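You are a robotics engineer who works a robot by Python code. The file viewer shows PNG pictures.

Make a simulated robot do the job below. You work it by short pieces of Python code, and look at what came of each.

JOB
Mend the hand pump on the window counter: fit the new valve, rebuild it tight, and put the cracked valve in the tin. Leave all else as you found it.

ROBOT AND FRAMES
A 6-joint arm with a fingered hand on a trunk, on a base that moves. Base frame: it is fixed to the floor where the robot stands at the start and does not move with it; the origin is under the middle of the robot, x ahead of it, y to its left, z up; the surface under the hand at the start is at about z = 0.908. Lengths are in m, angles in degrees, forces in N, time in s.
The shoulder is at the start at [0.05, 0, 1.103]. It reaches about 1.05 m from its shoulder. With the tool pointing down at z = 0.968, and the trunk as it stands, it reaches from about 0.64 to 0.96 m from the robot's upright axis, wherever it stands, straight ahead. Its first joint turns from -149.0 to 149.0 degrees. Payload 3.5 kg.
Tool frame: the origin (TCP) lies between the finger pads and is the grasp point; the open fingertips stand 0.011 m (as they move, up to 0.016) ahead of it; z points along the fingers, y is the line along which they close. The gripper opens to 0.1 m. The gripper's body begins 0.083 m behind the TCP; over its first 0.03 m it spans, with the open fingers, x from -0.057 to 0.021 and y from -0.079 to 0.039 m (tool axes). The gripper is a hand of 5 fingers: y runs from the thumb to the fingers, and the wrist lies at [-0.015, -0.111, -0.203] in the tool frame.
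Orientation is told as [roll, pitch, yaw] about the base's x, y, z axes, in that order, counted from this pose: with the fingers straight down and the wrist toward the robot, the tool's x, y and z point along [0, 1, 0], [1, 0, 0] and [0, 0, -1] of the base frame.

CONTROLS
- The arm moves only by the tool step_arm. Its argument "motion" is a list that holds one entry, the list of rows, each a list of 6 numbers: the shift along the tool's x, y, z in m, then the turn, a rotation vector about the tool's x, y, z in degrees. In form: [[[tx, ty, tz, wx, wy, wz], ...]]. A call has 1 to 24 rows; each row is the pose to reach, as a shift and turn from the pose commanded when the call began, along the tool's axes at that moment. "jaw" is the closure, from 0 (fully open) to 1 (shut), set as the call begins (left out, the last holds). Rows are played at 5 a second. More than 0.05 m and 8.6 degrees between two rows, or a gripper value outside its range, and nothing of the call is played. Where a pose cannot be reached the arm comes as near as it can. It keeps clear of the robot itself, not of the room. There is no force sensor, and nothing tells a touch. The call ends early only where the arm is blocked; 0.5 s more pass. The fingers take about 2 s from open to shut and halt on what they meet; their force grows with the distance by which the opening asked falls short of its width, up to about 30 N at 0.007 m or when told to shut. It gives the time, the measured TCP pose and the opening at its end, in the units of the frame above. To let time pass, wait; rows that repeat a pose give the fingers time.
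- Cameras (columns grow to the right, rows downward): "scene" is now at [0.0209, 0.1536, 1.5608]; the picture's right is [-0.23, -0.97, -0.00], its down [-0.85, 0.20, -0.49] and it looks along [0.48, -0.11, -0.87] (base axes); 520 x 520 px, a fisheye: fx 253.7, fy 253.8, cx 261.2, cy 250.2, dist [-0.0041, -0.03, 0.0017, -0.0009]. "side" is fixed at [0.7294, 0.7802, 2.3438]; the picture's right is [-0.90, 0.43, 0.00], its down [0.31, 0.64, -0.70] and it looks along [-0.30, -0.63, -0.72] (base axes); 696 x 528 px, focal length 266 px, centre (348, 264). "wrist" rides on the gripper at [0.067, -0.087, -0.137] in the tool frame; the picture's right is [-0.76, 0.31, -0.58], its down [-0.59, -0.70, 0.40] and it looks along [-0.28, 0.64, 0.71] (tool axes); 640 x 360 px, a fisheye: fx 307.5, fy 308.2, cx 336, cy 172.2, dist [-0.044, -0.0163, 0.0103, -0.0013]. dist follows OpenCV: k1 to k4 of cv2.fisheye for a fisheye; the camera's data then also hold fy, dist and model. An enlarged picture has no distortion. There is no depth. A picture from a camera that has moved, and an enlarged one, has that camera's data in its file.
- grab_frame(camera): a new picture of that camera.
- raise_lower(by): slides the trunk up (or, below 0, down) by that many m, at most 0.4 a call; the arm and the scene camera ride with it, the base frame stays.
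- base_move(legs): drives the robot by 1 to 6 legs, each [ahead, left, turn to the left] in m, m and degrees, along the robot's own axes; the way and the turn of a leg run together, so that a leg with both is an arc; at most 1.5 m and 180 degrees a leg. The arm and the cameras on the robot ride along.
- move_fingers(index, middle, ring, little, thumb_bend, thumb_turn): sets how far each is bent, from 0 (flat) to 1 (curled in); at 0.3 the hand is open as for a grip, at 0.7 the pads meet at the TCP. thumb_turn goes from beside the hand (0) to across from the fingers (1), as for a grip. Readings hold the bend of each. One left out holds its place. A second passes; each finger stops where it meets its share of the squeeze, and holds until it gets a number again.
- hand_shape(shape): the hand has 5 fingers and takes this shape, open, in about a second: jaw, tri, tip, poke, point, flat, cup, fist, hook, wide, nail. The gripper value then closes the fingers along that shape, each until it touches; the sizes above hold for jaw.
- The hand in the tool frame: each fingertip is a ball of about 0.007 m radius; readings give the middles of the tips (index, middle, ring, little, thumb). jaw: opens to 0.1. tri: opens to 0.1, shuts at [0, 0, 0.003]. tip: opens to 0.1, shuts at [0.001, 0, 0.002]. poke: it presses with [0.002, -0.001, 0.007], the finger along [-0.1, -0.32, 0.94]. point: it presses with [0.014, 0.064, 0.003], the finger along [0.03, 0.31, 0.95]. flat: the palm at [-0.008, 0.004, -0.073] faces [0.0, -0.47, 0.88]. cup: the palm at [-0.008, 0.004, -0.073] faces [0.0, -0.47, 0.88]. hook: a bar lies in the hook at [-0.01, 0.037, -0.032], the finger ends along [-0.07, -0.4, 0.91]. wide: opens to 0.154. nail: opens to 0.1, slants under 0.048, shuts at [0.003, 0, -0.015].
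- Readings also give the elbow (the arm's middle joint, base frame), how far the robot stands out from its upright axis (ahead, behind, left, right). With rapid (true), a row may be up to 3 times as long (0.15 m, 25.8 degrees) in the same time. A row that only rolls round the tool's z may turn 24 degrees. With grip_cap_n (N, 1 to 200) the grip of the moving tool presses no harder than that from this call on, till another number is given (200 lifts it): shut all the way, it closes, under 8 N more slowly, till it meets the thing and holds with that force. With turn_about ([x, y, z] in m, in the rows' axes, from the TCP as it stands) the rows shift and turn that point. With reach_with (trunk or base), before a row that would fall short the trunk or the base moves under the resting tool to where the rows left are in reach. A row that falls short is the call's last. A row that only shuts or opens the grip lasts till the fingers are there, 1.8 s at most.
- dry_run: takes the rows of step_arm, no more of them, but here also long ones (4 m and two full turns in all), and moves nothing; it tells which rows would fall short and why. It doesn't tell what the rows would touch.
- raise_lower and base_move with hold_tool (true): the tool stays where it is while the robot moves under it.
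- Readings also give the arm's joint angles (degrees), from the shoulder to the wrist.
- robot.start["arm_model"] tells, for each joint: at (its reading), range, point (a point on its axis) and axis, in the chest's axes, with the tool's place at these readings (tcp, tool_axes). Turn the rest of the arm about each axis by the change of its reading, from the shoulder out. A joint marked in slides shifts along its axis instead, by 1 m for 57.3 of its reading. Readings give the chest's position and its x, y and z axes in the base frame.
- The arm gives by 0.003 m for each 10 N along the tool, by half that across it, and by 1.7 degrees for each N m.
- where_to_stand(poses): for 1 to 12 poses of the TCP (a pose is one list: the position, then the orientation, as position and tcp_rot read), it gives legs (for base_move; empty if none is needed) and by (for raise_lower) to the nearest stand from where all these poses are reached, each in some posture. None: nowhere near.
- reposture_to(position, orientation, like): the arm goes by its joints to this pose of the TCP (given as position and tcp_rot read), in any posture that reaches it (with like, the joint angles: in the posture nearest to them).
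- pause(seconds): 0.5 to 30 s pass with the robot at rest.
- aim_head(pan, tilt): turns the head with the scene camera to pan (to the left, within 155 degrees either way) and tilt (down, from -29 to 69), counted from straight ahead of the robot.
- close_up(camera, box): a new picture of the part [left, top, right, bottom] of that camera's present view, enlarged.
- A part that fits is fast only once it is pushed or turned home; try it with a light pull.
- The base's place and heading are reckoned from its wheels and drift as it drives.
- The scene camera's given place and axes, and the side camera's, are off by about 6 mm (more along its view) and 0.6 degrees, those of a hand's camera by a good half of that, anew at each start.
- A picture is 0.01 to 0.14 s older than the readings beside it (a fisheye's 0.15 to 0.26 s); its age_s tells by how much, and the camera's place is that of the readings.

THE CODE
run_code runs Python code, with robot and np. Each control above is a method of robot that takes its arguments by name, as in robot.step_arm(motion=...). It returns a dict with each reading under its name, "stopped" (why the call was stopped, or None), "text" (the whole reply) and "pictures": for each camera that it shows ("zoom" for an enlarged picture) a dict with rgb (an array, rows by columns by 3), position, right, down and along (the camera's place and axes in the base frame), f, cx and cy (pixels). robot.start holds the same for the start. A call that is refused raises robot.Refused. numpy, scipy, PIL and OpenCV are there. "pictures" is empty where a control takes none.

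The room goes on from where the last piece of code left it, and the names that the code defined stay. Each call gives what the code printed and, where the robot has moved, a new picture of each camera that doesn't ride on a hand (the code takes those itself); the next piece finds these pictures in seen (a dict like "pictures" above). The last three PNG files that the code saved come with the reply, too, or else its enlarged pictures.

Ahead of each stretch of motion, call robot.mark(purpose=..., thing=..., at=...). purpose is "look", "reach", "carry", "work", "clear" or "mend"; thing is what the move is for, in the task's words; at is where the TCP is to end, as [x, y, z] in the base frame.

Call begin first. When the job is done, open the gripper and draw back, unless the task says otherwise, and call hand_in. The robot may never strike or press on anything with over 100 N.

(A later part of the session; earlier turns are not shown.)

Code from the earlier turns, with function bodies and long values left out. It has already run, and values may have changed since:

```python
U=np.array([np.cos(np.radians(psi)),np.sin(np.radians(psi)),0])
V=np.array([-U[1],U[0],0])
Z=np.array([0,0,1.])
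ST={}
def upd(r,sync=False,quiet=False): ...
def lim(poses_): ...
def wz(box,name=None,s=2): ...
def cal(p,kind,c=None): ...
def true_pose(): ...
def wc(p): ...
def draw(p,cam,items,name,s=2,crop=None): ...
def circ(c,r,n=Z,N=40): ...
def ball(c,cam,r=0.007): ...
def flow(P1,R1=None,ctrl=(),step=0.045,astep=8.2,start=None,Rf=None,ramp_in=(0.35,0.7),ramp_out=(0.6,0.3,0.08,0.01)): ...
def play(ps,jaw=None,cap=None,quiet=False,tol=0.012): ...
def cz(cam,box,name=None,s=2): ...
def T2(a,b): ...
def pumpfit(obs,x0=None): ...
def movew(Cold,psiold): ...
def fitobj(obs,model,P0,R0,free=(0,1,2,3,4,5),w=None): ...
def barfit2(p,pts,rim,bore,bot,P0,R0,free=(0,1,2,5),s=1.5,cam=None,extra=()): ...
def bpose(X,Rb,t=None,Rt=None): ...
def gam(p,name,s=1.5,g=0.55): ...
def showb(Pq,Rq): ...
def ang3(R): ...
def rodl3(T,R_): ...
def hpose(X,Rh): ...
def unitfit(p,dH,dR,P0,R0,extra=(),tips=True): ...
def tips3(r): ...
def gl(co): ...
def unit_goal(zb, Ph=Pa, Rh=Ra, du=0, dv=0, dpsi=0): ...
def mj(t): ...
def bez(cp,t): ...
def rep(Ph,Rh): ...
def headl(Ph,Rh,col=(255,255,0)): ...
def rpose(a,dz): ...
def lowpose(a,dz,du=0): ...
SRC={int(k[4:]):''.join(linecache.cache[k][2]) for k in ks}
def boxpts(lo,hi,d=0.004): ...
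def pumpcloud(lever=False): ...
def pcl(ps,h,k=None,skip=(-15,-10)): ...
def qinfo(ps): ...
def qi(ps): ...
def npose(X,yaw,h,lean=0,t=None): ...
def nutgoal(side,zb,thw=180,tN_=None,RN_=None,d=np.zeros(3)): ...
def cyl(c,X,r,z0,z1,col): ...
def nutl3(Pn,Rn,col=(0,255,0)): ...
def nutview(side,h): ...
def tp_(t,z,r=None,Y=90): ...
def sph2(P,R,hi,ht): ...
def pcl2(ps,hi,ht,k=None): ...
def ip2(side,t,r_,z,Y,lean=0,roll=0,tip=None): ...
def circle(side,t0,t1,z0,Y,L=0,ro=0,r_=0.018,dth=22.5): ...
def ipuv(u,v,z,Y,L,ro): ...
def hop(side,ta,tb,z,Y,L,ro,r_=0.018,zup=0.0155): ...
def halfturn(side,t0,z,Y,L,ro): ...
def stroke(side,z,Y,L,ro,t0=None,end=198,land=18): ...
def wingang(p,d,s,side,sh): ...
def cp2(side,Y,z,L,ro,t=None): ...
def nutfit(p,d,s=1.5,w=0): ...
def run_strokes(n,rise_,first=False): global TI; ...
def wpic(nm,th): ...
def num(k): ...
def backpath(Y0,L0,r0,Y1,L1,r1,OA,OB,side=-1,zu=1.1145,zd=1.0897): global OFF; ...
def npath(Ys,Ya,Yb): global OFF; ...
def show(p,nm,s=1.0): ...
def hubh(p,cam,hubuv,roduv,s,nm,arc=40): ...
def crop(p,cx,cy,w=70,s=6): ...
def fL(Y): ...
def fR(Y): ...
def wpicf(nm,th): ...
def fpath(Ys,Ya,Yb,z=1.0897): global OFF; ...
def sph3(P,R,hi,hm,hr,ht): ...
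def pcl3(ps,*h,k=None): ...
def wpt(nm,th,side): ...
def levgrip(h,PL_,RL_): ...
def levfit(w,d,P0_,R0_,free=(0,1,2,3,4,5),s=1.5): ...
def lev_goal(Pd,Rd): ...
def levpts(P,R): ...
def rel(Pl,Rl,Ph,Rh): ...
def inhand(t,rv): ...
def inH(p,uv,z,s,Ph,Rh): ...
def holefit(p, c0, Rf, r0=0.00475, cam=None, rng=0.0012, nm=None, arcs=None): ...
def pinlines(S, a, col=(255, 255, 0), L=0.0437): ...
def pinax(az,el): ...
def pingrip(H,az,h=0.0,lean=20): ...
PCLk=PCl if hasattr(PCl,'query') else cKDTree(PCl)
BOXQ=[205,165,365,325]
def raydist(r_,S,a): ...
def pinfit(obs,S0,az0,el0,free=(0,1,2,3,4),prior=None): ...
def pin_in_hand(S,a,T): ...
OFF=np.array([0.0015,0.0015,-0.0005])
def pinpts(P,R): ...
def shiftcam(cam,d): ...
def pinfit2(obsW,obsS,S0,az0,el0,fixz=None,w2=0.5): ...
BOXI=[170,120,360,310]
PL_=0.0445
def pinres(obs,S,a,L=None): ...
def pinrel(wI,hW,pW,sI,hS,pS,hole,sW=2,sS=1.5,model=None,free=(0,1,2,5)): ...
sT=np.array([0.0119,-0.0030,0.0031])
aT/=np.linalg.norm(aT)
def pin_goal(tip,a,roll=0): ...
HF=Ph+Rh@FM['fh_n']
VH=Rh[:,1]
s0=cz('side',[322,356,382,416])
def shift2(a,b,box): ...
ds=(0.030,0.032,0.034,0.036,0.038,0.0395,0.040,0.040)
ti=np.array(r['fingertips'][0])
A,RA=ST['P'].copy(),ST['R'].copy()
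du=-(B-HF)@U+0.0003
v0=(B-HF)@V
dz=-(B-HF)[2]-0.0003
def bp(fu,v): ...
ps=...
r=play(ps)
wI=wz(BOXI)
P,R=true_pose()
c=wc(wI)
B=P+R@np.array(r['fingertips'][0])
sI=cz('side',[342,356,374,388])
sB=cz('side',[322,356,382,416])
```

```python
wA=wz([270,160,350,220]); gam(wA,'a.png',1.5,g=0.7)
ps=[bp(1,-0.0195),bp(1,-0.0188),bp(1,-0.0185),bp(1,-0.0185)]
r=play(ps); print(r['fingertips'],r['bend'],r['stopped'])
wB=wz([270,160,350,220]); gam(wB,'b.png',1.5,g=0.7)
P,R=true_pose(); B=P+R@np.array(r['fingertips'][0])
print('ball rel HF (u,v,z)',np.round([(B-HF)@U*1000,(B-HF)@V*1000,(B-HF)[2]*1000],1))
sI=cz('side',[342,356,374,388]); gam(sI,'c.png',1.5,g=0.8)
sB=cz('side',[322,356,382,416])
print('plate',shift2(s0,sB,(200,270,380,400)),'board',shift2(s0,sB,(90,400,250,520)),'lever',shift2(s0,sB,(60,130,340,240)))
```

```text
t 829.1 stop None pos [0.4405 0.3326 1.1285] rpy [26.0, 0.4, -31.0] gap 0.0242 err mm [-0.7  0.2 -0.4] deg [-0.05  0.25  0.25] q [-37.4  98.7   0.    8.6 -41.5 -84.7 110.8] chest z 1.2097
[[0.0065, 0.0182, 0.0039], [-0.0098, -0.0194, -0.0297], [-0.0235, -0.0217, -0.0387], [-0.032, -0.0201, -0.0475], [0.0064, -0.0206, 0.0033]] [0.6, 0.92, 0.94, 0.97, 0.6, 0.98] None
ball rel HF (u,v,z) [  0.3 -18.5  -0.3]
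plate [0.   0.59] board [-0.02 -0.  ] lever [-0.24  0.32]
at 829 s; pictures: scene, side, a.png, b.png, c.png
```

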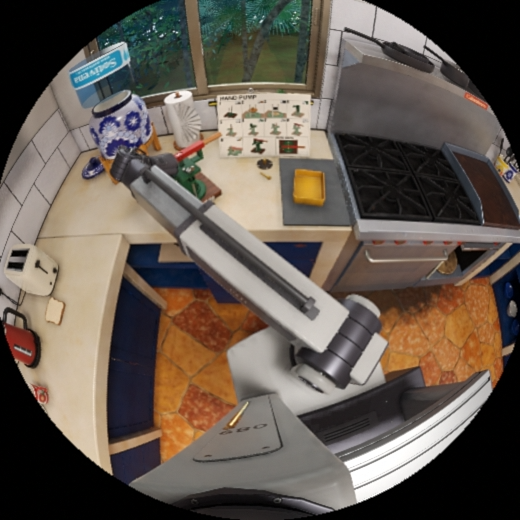

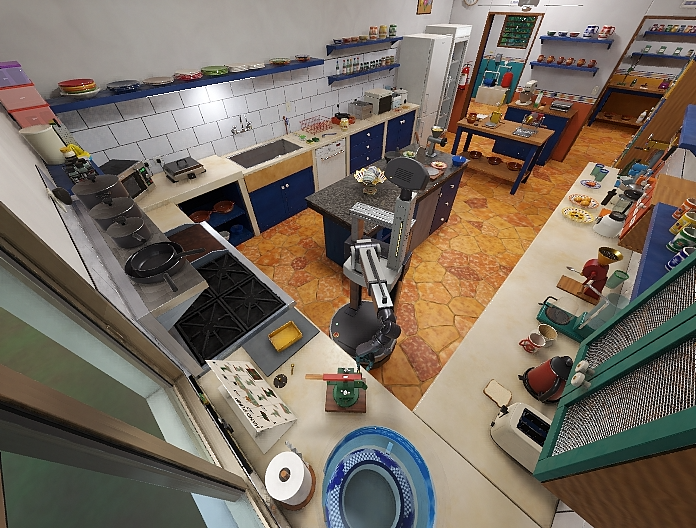

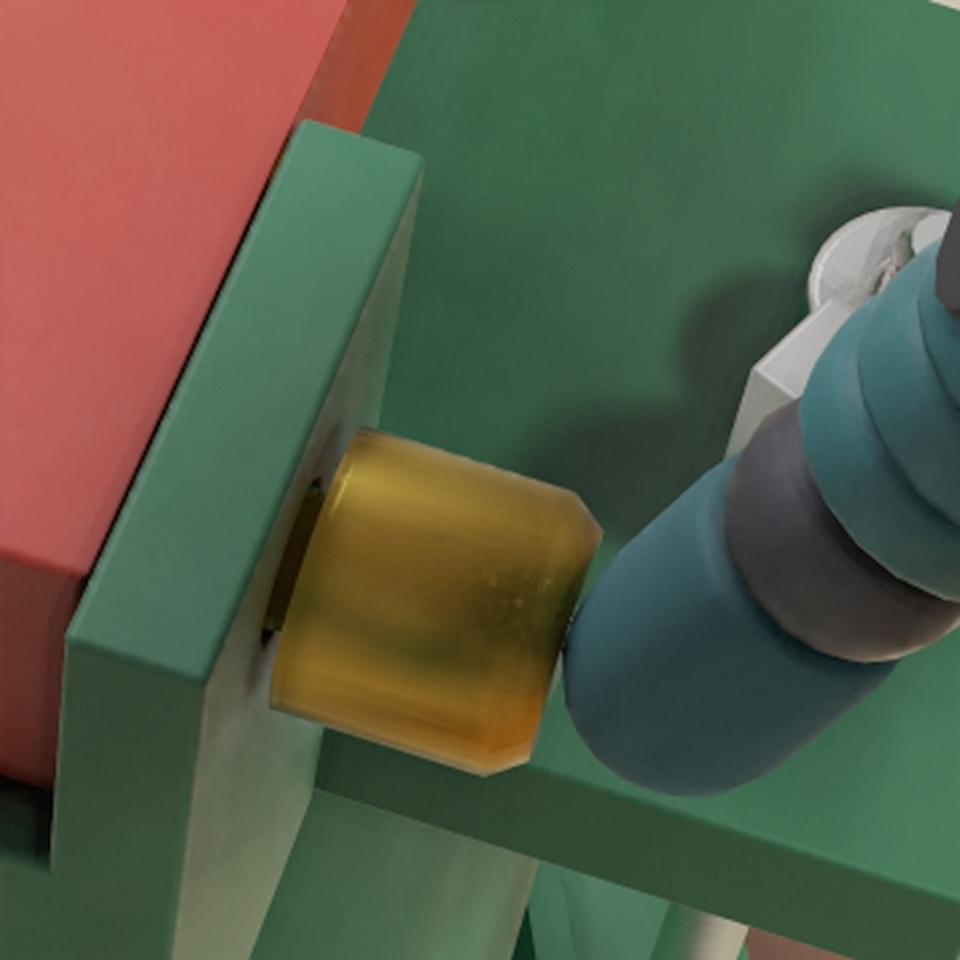

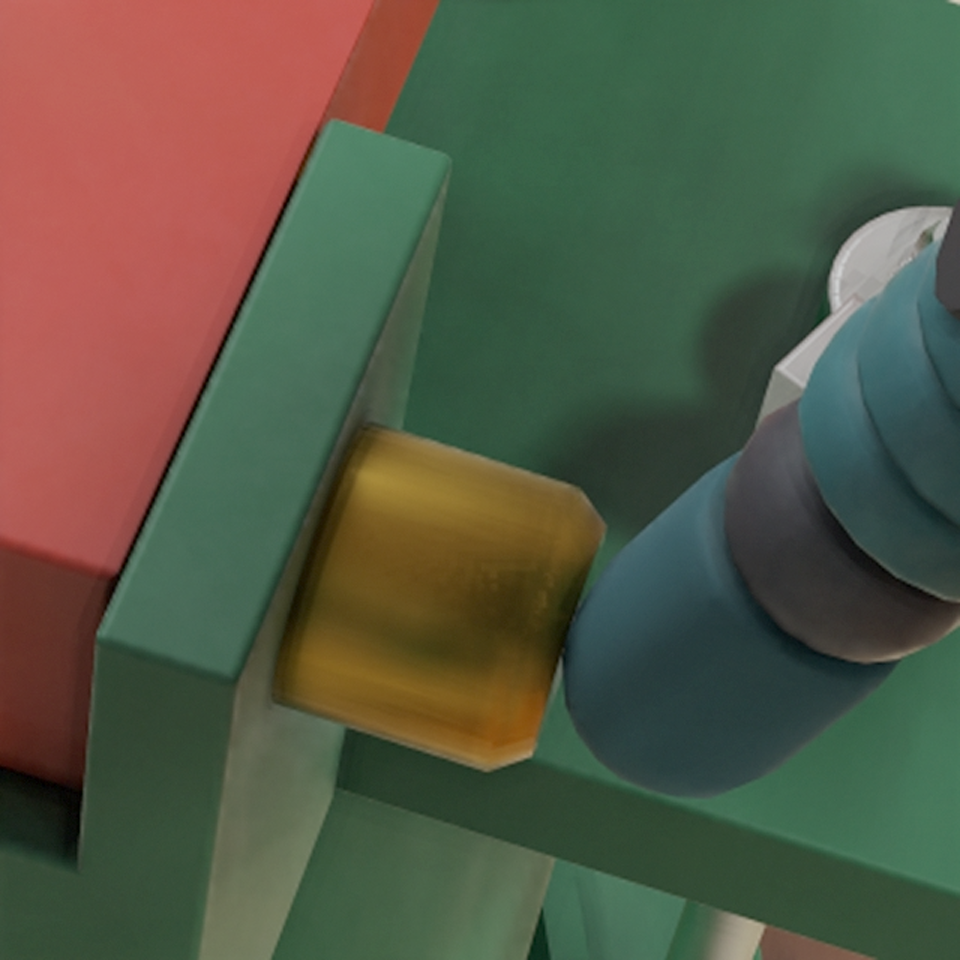

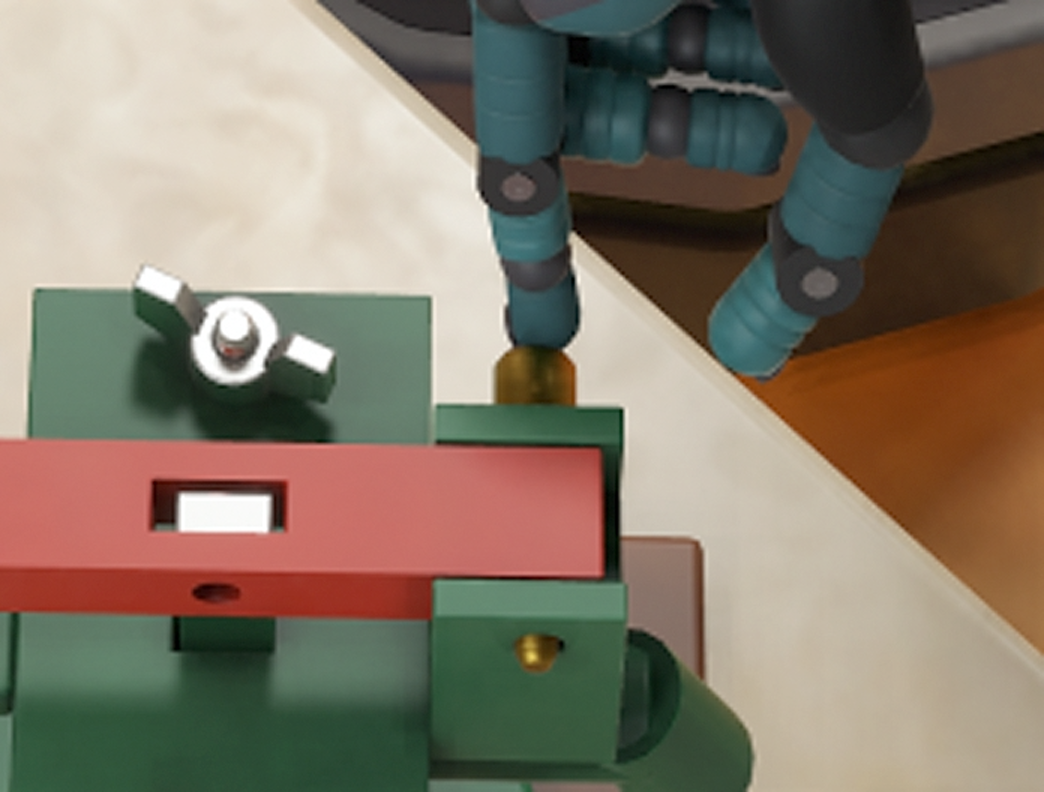

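```python
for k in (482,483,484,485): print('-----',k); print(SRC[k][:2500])
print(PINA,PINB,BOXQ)
sQ=cz('side',[272,356,308,392]); cq=cal(sQ,'side')
a_=pinax(PINA[1],-5)
draw(sQ,cq,pinlines(PINA[0]+a_*0.0068,a_,L=PL_),'a.png',1.5)
```

```text
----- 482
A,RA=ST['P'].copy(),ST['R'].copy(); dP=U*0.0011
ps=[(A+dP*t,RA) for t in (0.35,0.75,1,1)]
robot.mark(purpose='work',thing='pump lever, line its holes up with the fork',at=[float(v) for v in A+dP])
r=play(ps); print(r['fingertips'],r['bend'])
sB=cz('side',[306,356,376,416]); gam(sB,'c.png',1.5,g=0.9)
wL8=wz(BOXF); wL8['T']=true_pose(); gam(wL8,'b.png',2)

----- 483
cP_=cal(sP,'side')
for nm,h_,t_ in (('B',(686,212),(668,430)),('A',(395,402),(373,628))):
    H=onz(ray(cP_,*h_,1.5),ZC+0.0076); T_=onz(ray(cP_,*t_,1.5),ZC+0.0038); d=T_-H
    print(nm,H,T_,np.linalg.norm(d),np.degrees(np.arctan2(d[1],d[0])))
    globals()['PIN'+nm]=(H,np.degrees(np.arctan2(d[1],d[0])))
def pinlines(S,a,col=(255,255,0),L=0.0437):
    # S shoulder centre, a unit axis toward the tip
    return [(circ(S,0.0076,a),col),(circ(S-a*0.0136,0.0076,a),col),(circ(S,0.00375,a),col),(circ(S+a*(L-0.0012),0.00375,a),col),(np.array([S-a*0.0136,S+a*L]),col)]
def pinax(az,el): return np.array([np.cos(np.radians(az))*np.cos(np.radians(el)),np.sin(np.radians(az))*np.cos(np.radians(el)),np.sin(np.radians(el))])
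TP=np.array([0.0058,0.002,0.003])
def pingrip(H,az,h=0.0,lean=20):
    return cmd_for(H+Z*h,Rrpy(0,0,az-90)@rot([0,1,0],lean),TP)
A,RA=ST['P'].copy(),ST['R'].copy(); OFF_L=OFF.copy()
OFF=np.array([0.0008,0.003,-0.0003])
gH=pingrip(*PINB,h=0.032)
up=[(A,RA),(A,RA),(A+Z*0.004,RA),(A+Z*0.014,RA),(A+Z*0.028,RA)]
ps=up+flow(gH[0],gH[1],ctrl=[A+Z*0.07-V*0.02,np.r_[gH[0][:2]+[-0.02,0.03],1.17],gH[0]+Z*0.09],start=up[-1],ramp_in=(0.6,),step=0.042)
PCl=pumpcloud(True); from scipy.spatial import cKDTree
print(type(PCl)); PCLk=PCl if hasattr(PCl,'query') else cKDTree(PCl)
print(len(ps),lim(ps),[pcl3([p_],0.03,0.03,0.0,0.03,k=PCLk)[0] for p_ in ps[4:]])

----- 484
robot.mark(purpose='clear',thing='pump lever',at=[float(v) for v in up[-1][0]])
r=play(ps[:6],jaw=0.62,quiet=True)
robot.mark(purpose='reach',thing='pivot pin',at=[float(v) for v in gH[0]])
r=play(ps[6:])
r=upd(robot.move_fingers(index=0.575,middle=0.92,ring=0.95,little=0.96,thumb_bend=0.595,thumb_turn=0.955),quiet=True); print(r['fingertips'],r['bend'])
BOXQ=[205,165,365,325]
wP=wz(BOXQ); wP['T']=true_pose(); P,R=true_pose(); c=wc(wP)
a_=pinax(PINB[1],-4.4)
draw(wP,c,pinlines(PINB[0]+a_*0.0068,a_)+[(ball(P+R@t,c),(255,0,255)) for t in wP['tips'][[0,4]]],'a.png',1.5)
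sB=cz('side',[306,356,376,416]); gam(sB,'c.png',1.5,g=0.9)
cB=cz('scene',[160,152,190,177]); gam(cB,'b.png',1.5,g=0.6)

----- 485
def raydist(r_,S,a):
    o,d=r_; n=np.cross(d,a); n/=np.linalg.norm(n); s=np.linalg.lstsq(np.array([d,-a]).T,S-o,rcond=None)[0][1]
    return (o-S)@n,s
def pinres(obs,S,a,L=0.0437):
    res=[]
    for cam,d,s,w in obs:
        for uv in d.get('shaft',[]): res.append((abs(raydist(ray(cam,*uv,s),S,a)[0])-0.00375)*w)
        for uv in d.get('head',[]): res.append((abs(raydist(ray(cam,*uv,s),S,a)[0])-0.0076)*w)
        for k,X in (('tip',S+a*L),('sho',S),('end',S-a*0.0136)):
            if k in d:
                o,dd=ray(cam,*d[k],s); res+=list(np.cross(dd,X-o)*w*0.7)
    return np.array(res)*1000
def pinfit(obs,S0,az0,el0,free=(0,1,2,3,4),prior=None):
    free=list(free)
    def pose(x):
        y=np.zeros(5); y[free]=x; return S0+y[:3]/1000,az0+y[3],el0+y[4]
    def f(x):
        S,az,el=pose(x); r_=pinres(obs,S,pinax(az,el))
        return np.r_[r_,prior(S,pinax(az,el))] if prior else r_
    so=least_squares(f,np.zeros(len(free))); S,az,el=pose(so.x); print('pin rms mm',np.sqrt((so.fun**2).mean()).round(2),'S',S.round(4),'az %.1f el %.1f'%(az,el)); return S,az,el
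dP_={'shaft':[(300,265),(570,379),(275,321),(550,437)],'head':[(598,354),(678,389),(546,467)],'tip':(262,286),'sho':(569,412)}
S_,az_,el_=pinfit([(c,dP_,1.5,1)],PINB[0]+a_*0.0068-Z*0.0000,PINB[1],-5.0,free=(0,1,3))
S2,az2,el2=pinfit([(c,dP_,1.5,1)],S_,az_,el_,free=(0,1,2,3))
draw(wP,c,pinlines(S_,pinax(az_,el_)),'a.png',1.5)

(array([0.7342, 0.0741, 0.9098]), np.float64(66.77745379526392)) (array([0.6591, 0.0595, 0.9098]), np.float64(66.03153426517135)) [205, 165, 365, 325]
at 829 s; pictures: a.png
```

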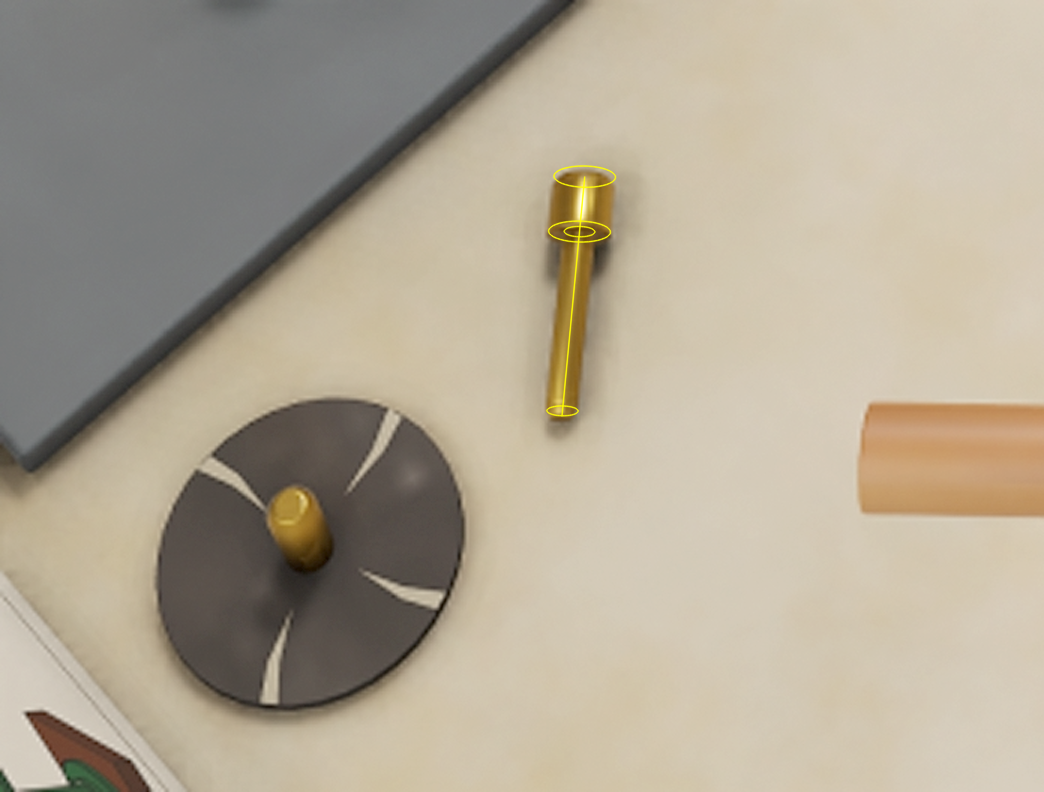

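```python
A,RA=ST['P'].copy(),ST['R'].copy(); OFF_P=OFF.copy(); print(OFF)
OFF=np.array([0.0008,0.0005,-0.0003])
TP=np.array([0.0064,-0.001,0.003])
gH=pingrip(PINA[0]+np.array([0,0.0015,0]),PINA[1],h=0.032)
back=[(A-V*0.003,RA),(A-V*0.012,RA),(A-V*0.028+Z*0.002,RA)]
ps=back+flow(gH[0],gH[1],ctrl=[A-V*0.12+Z*0.02,np.r_[gH[0][:2]+[-0.07,0.01],1.13],gH[0]+Z*0.08],start=back[-1],ramp_in=(0.55,0.8),step=0.042)
print(len(ps),lim(ps),[pcl2([p_],0.019,0.021,k=PCLk)[0] for p_ in ps])
```

```text
[ 0.0015  0.0015 -0.0005]
19 ([], array([-37.8,  82.1,   0. ,   2.4, -41.9, -85.6,  75.4]), array([  1.3, 101. ,   0. ,   8.4, -27.2, -48.9, 111.1])) [19, 28, 43, 54, 65, 73, 79, 82, 92, 114, 137, 132, 120, 109, 104, 104, 105, 105, 105]
at 829 s; pictures: none, as the robot has not moved
```

```python
robot.mark(purpose='reach',thing='piston pin',at=[float(v) for v in gH[0]])
r=play(ps); print(r['fingertips'],r['bend'],r['stopped'])
wP=wz(BOXQ); wP['T']=true_pose(); P,R=true_pose(); c=wc(wP)
a_=pinax(PINA[1],-5)
draw(wP,c,pinlines(PINA[0]+a_*0.0068+np.array([0,0.0015,0]),a_,L=PL_)+[(ball(P+R@t,c),(255,0,255)) for t in wP['tips'][[0,4]]],'a.png',1.5)
gam(wP,'b.png',1.5)
sI=cz('side',[334,356,374,392]); gam(sI,'c.png',1.5,g=0.8)
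```

```text
t 833.4 stop None pos [0.7332 0.0701 0.9426] rpy [20.3, 0.1, -23.0] gap 0.0242 err mm [ 1.6  1.9 -0.1] deg [ 0.32 -0.03  0.22] q [  1.2  82.1   0.    6.8 -27.7 -48.8  75.8] chest z 1.2088
[[0.0065, 0.0182, 0.0039], [-0.0098, -0.0194, -0.0297], [-0.0235, -0.0217, -0.0387], [-0.032, -0.0201, -0.0475], [0.0064, -0.0206, 0.0033]] [0.6, 0.92, 0.94, 0.97, 0.6, 0.98] None
at 833 s; pictures: scene, side, a.png, b.png, c.png
```

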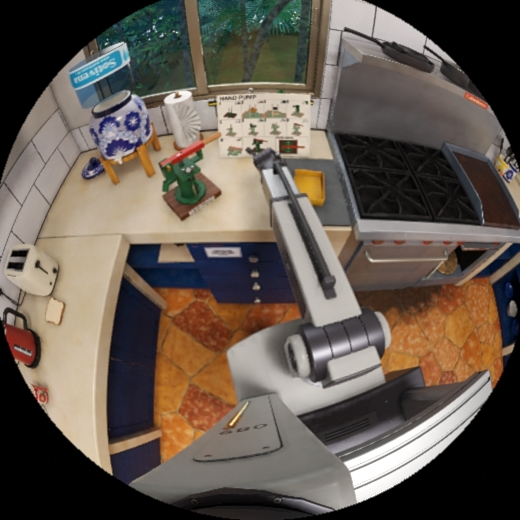

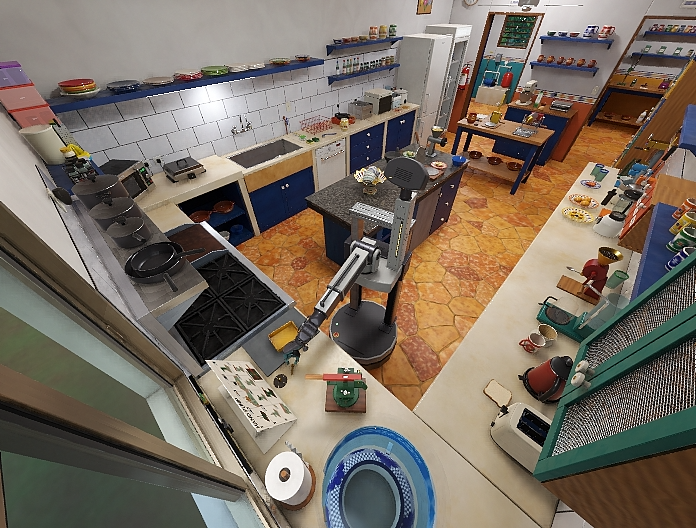

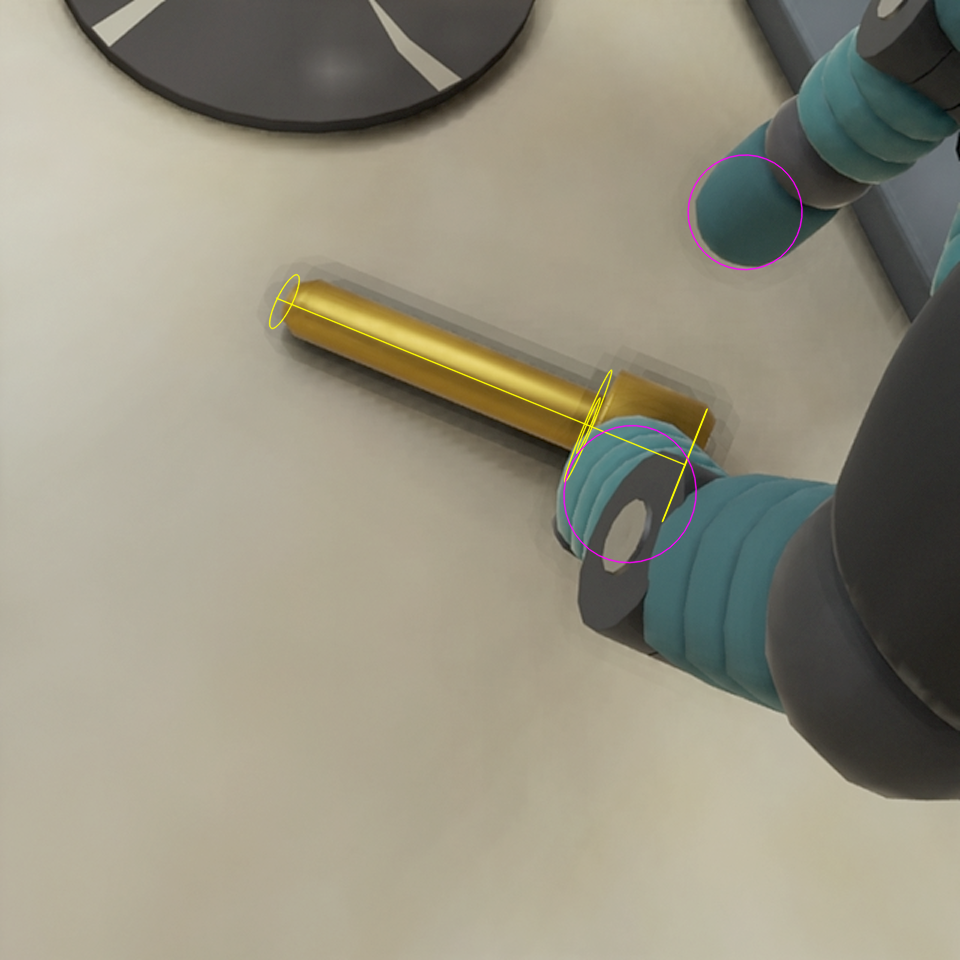

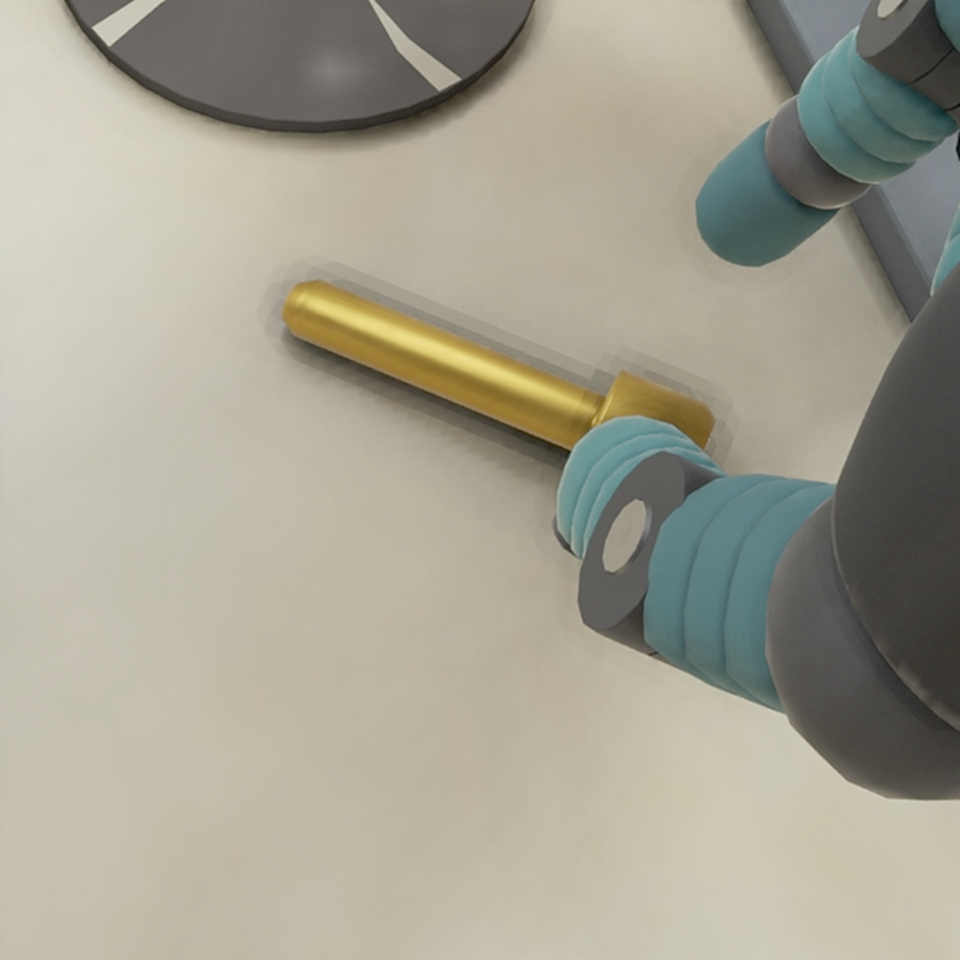

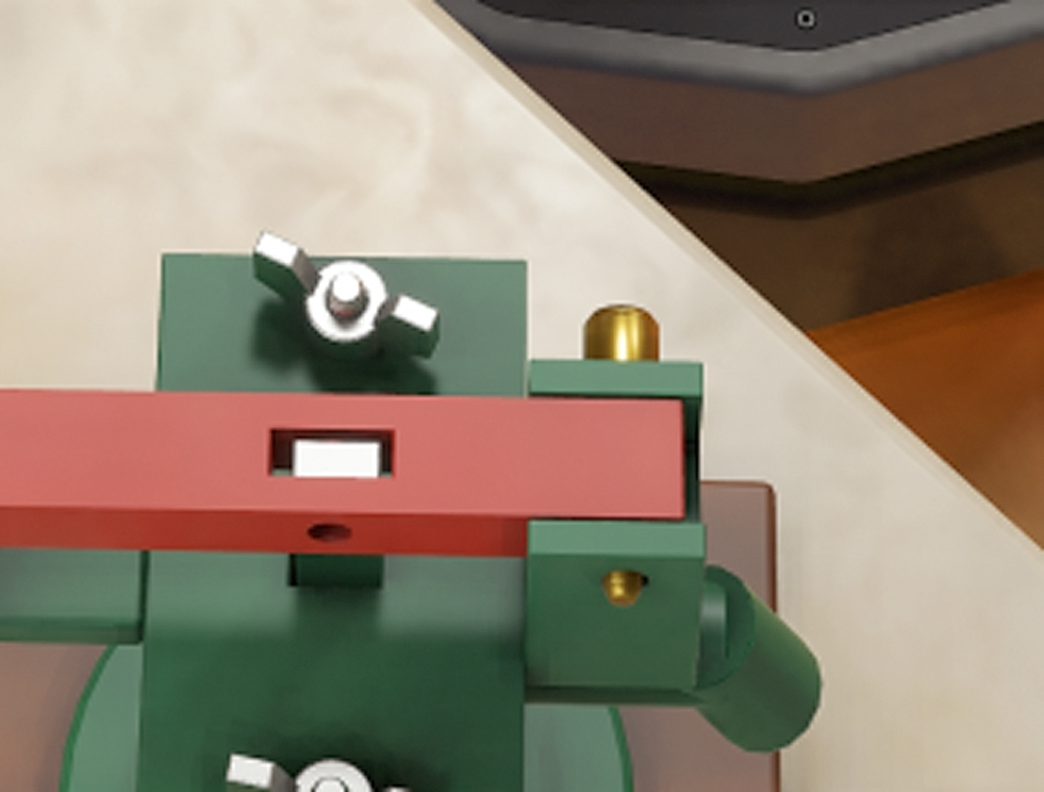

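```python
dP_={'shaft':[(345,289),(590,390),(318,346),(565,447)],'head':[(640,378),(690,398)],'tip':(291,303),'sho':(597,429)}
S_,az_,el_=pinfit([(c,dP_,1.5,1)],PINA[0]+a_*0.0068,PINA[1],-5.0,free=(0,1,3))
draw(wP,c,pinlines(S_,pinax(az_,el_),L=PL_),'a.png',1.5)
cI=cz('scene',[165,145,200,172]); gam(cI,'b.png',2,g=0.6)
sQ=cz('side',[278,344,312,380]); cq=cal(sQ,'side')
draw(sQ,cq,pinlines(S_,pinax(az_,el_),L=PL_)+[(ball(P+R@t,cq),(255,0,255)) for t in wP['tips'][[0,4]]],'c.png',1.5)
```

```text
pin rms mm 0.16 S [0.7367 0.0801 0.9092] az 66.8 el -5.0
at 833 s; pictures: a.png, b.png, c.png
```

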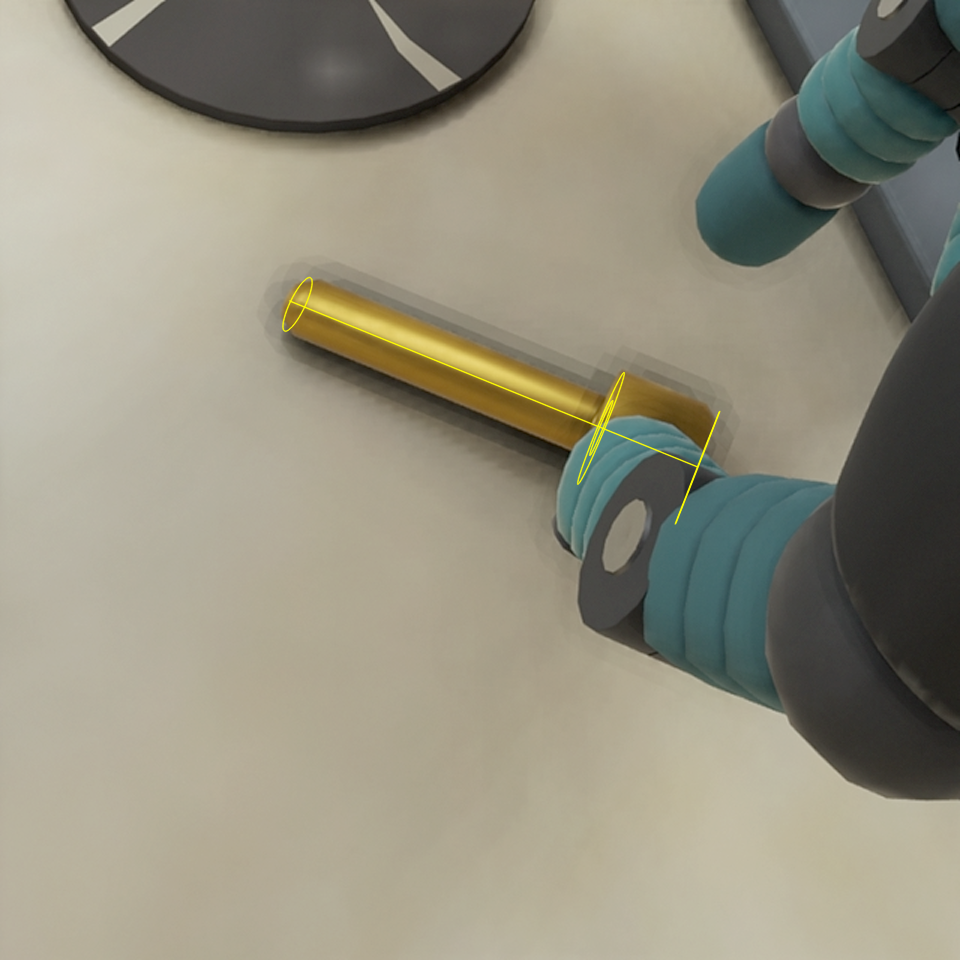

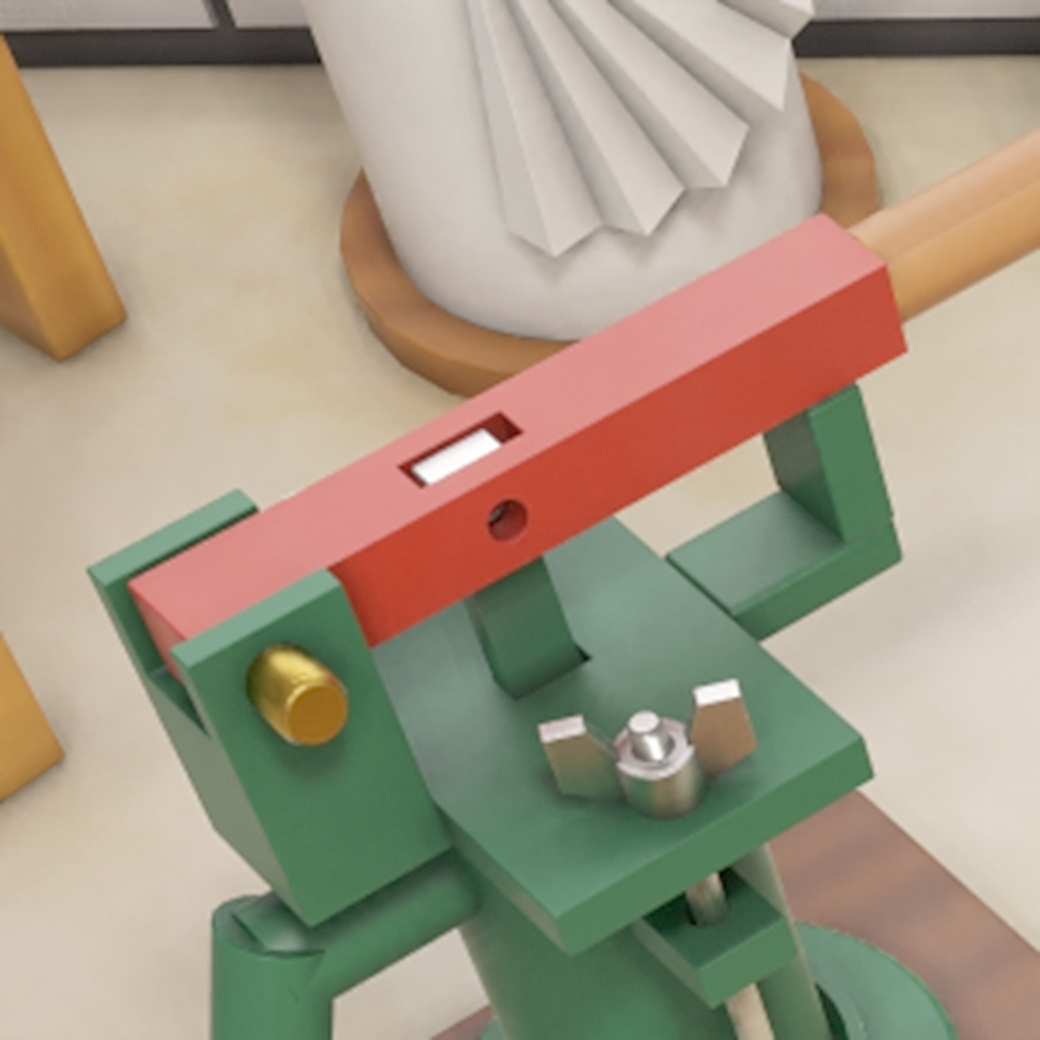

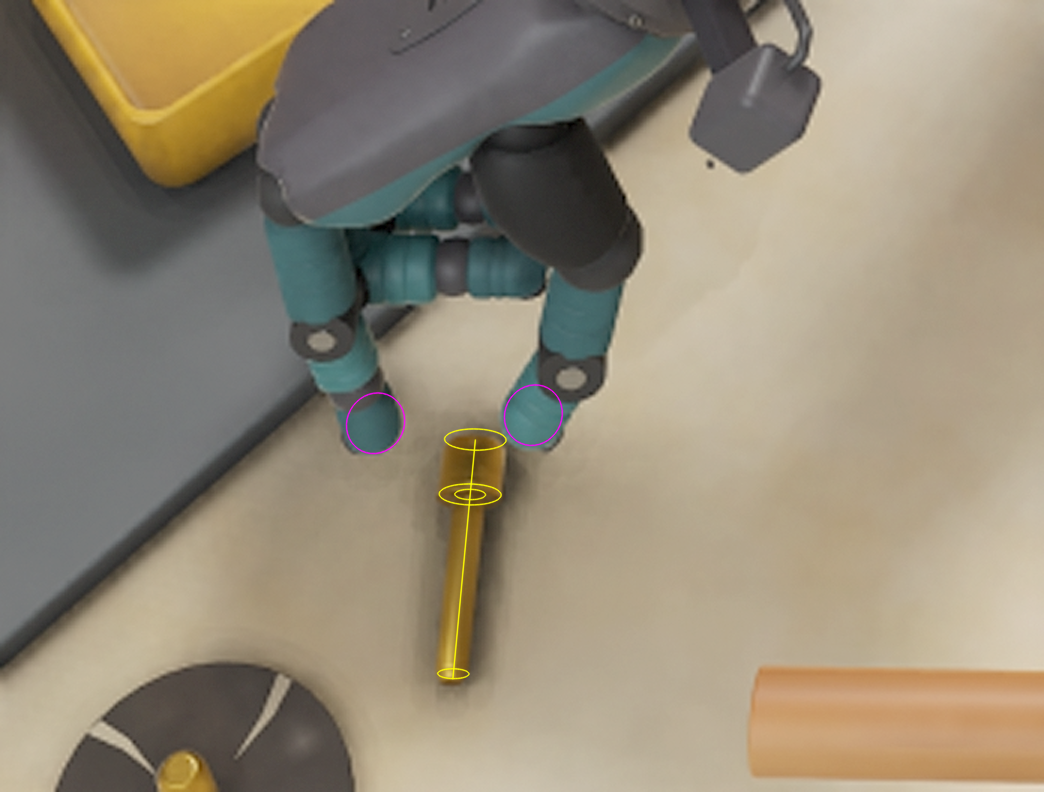

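```python
a_=pinax(az_,el_); HB=S_-a_*0.0080+Z*0.0004
g=pingrip(HB,az_,h=0.0006); print(g[0],ST['P'])
robot.mark(purpose='reach',thing='piston pin',at=[float(v) for v in g[0]])
r=play(flow(*g,ctrl=[g[0]+Z*0.015],step=0.011)); print(r['fingertips'])
wP1=wz(BOXQ); wP1['T']=true_pose(); P,R=true_pose(); c=wc(wP1)
draw(wP1,c,pinlines(S_,a_,L=PL_)+[(ball(P+R@t,c),(255,0,255)) for t in wP1['tips'][[0,4]]],'a.png',1.5)
sQ=cz('side',[278,350,306,380]); cq=cal(sQ,'side')
draw(sQ,cq,pinlines(S_,pinax(az_,el_),L=PL_)+[(ball(P+R@t,cq),(255,0,255)) for t in wP1['tips'][[0,4]]],'c.png',1.5)
```

```text
[0.7309 0.0654 0.9119] [0.7316 0.0682 0.9427]
t 834.8 stop None pos [0.7319 0.065  0.9122] rpy [20.3, 0.0, -23.0] gap 0.0242 err mm [ 1.  -0.4  0.3] deg [ 0.28 -0.12  0.17] q [  1.5  79.2   0.    6.9 -28.8 -46.1  77.3] chest z 1.2088
[[0.0065, 0.0182, 0.0039], [-0.0098, -0.0194, -0.0297], [-0.0235, -0.0217, -0.0387], [-0.032, -0.0201, -0.0475], [0.0064, -0.0206, 0.0033]]
at 835 s; pictures: scene, side, a.png, c.png
```

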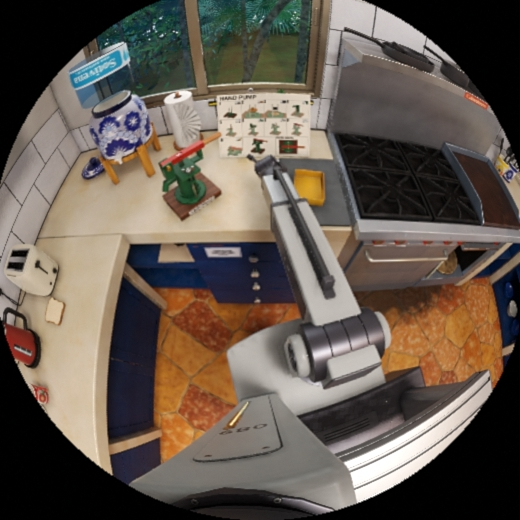

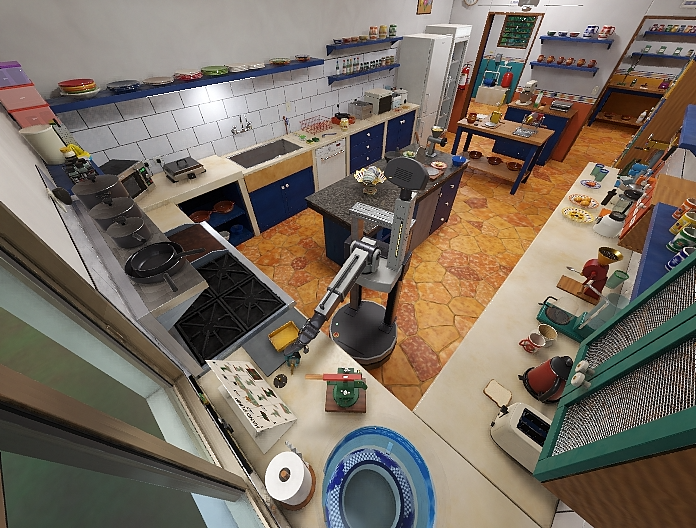

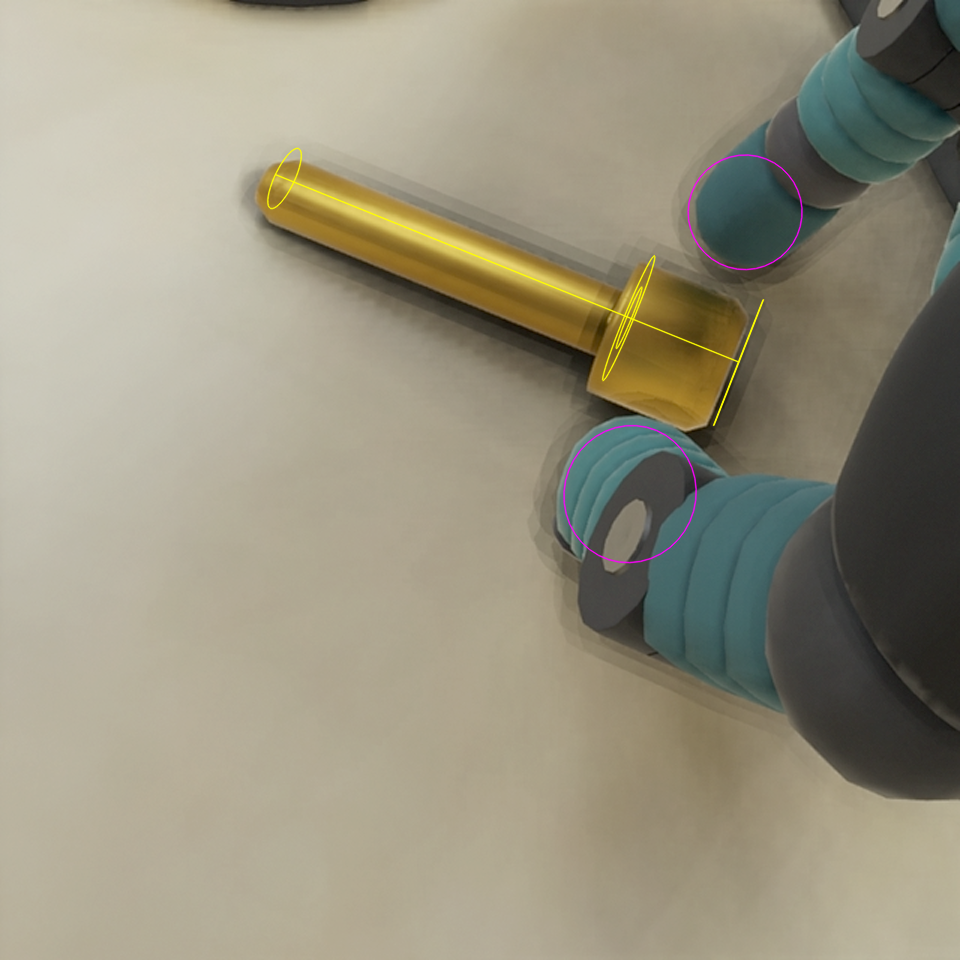

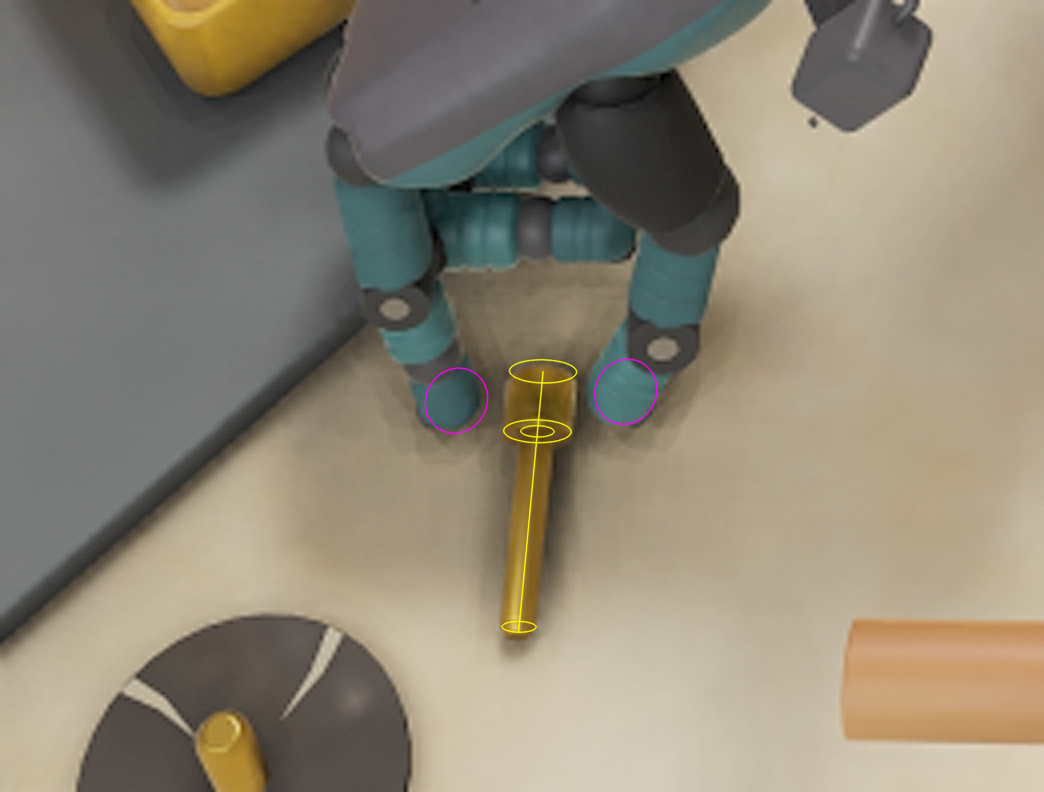

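```python
r=upd(robot.move_fingers(index=0.655,thumb_bend=0.688,thumb_turn=0.955)); print(r['fingertips'],r['bend'])
wP2=wz(BOXQ); wP2['T']=true_pose(); P,R=true_pose(); c=wc(wP2)
draw(wP2,c,[(ball(P+R@t,c),(255,0,255)) for t in wP2['tips'][[0,4]]],'a.png',1.5)
sQ=cz('side',[278,350,306,380]); cq=cal(sQ,'side'); gam(sQ,'b.png',1.5,g=0.8)
```

```text
t 836.5 stop None pos [0.7312 0.0662 0.9104] rpy [20.3, 0.0, -23.0] gap 0.0106 err mm [ 0.3  0.8 -1.5] deg [ 0.28 -0.12  0.17] q [  1.4  79.1   0.    6.9 -28.9 -46.   77.4] chest z 1.2088
[[0.0059, 0.0144, 0.0035], [-0.0098, -0.0194, -0.0297], [-0.0235, -0.0217, -0.0387], [-0.032, -0.0201, -0.0475], [0.0068, -0.0111, 0.0007]] [0.64, 0.92, 0.94, 0.97, 0.65, 0.98]
at 837 s; pictures: scene, side, a.png, b.png
```

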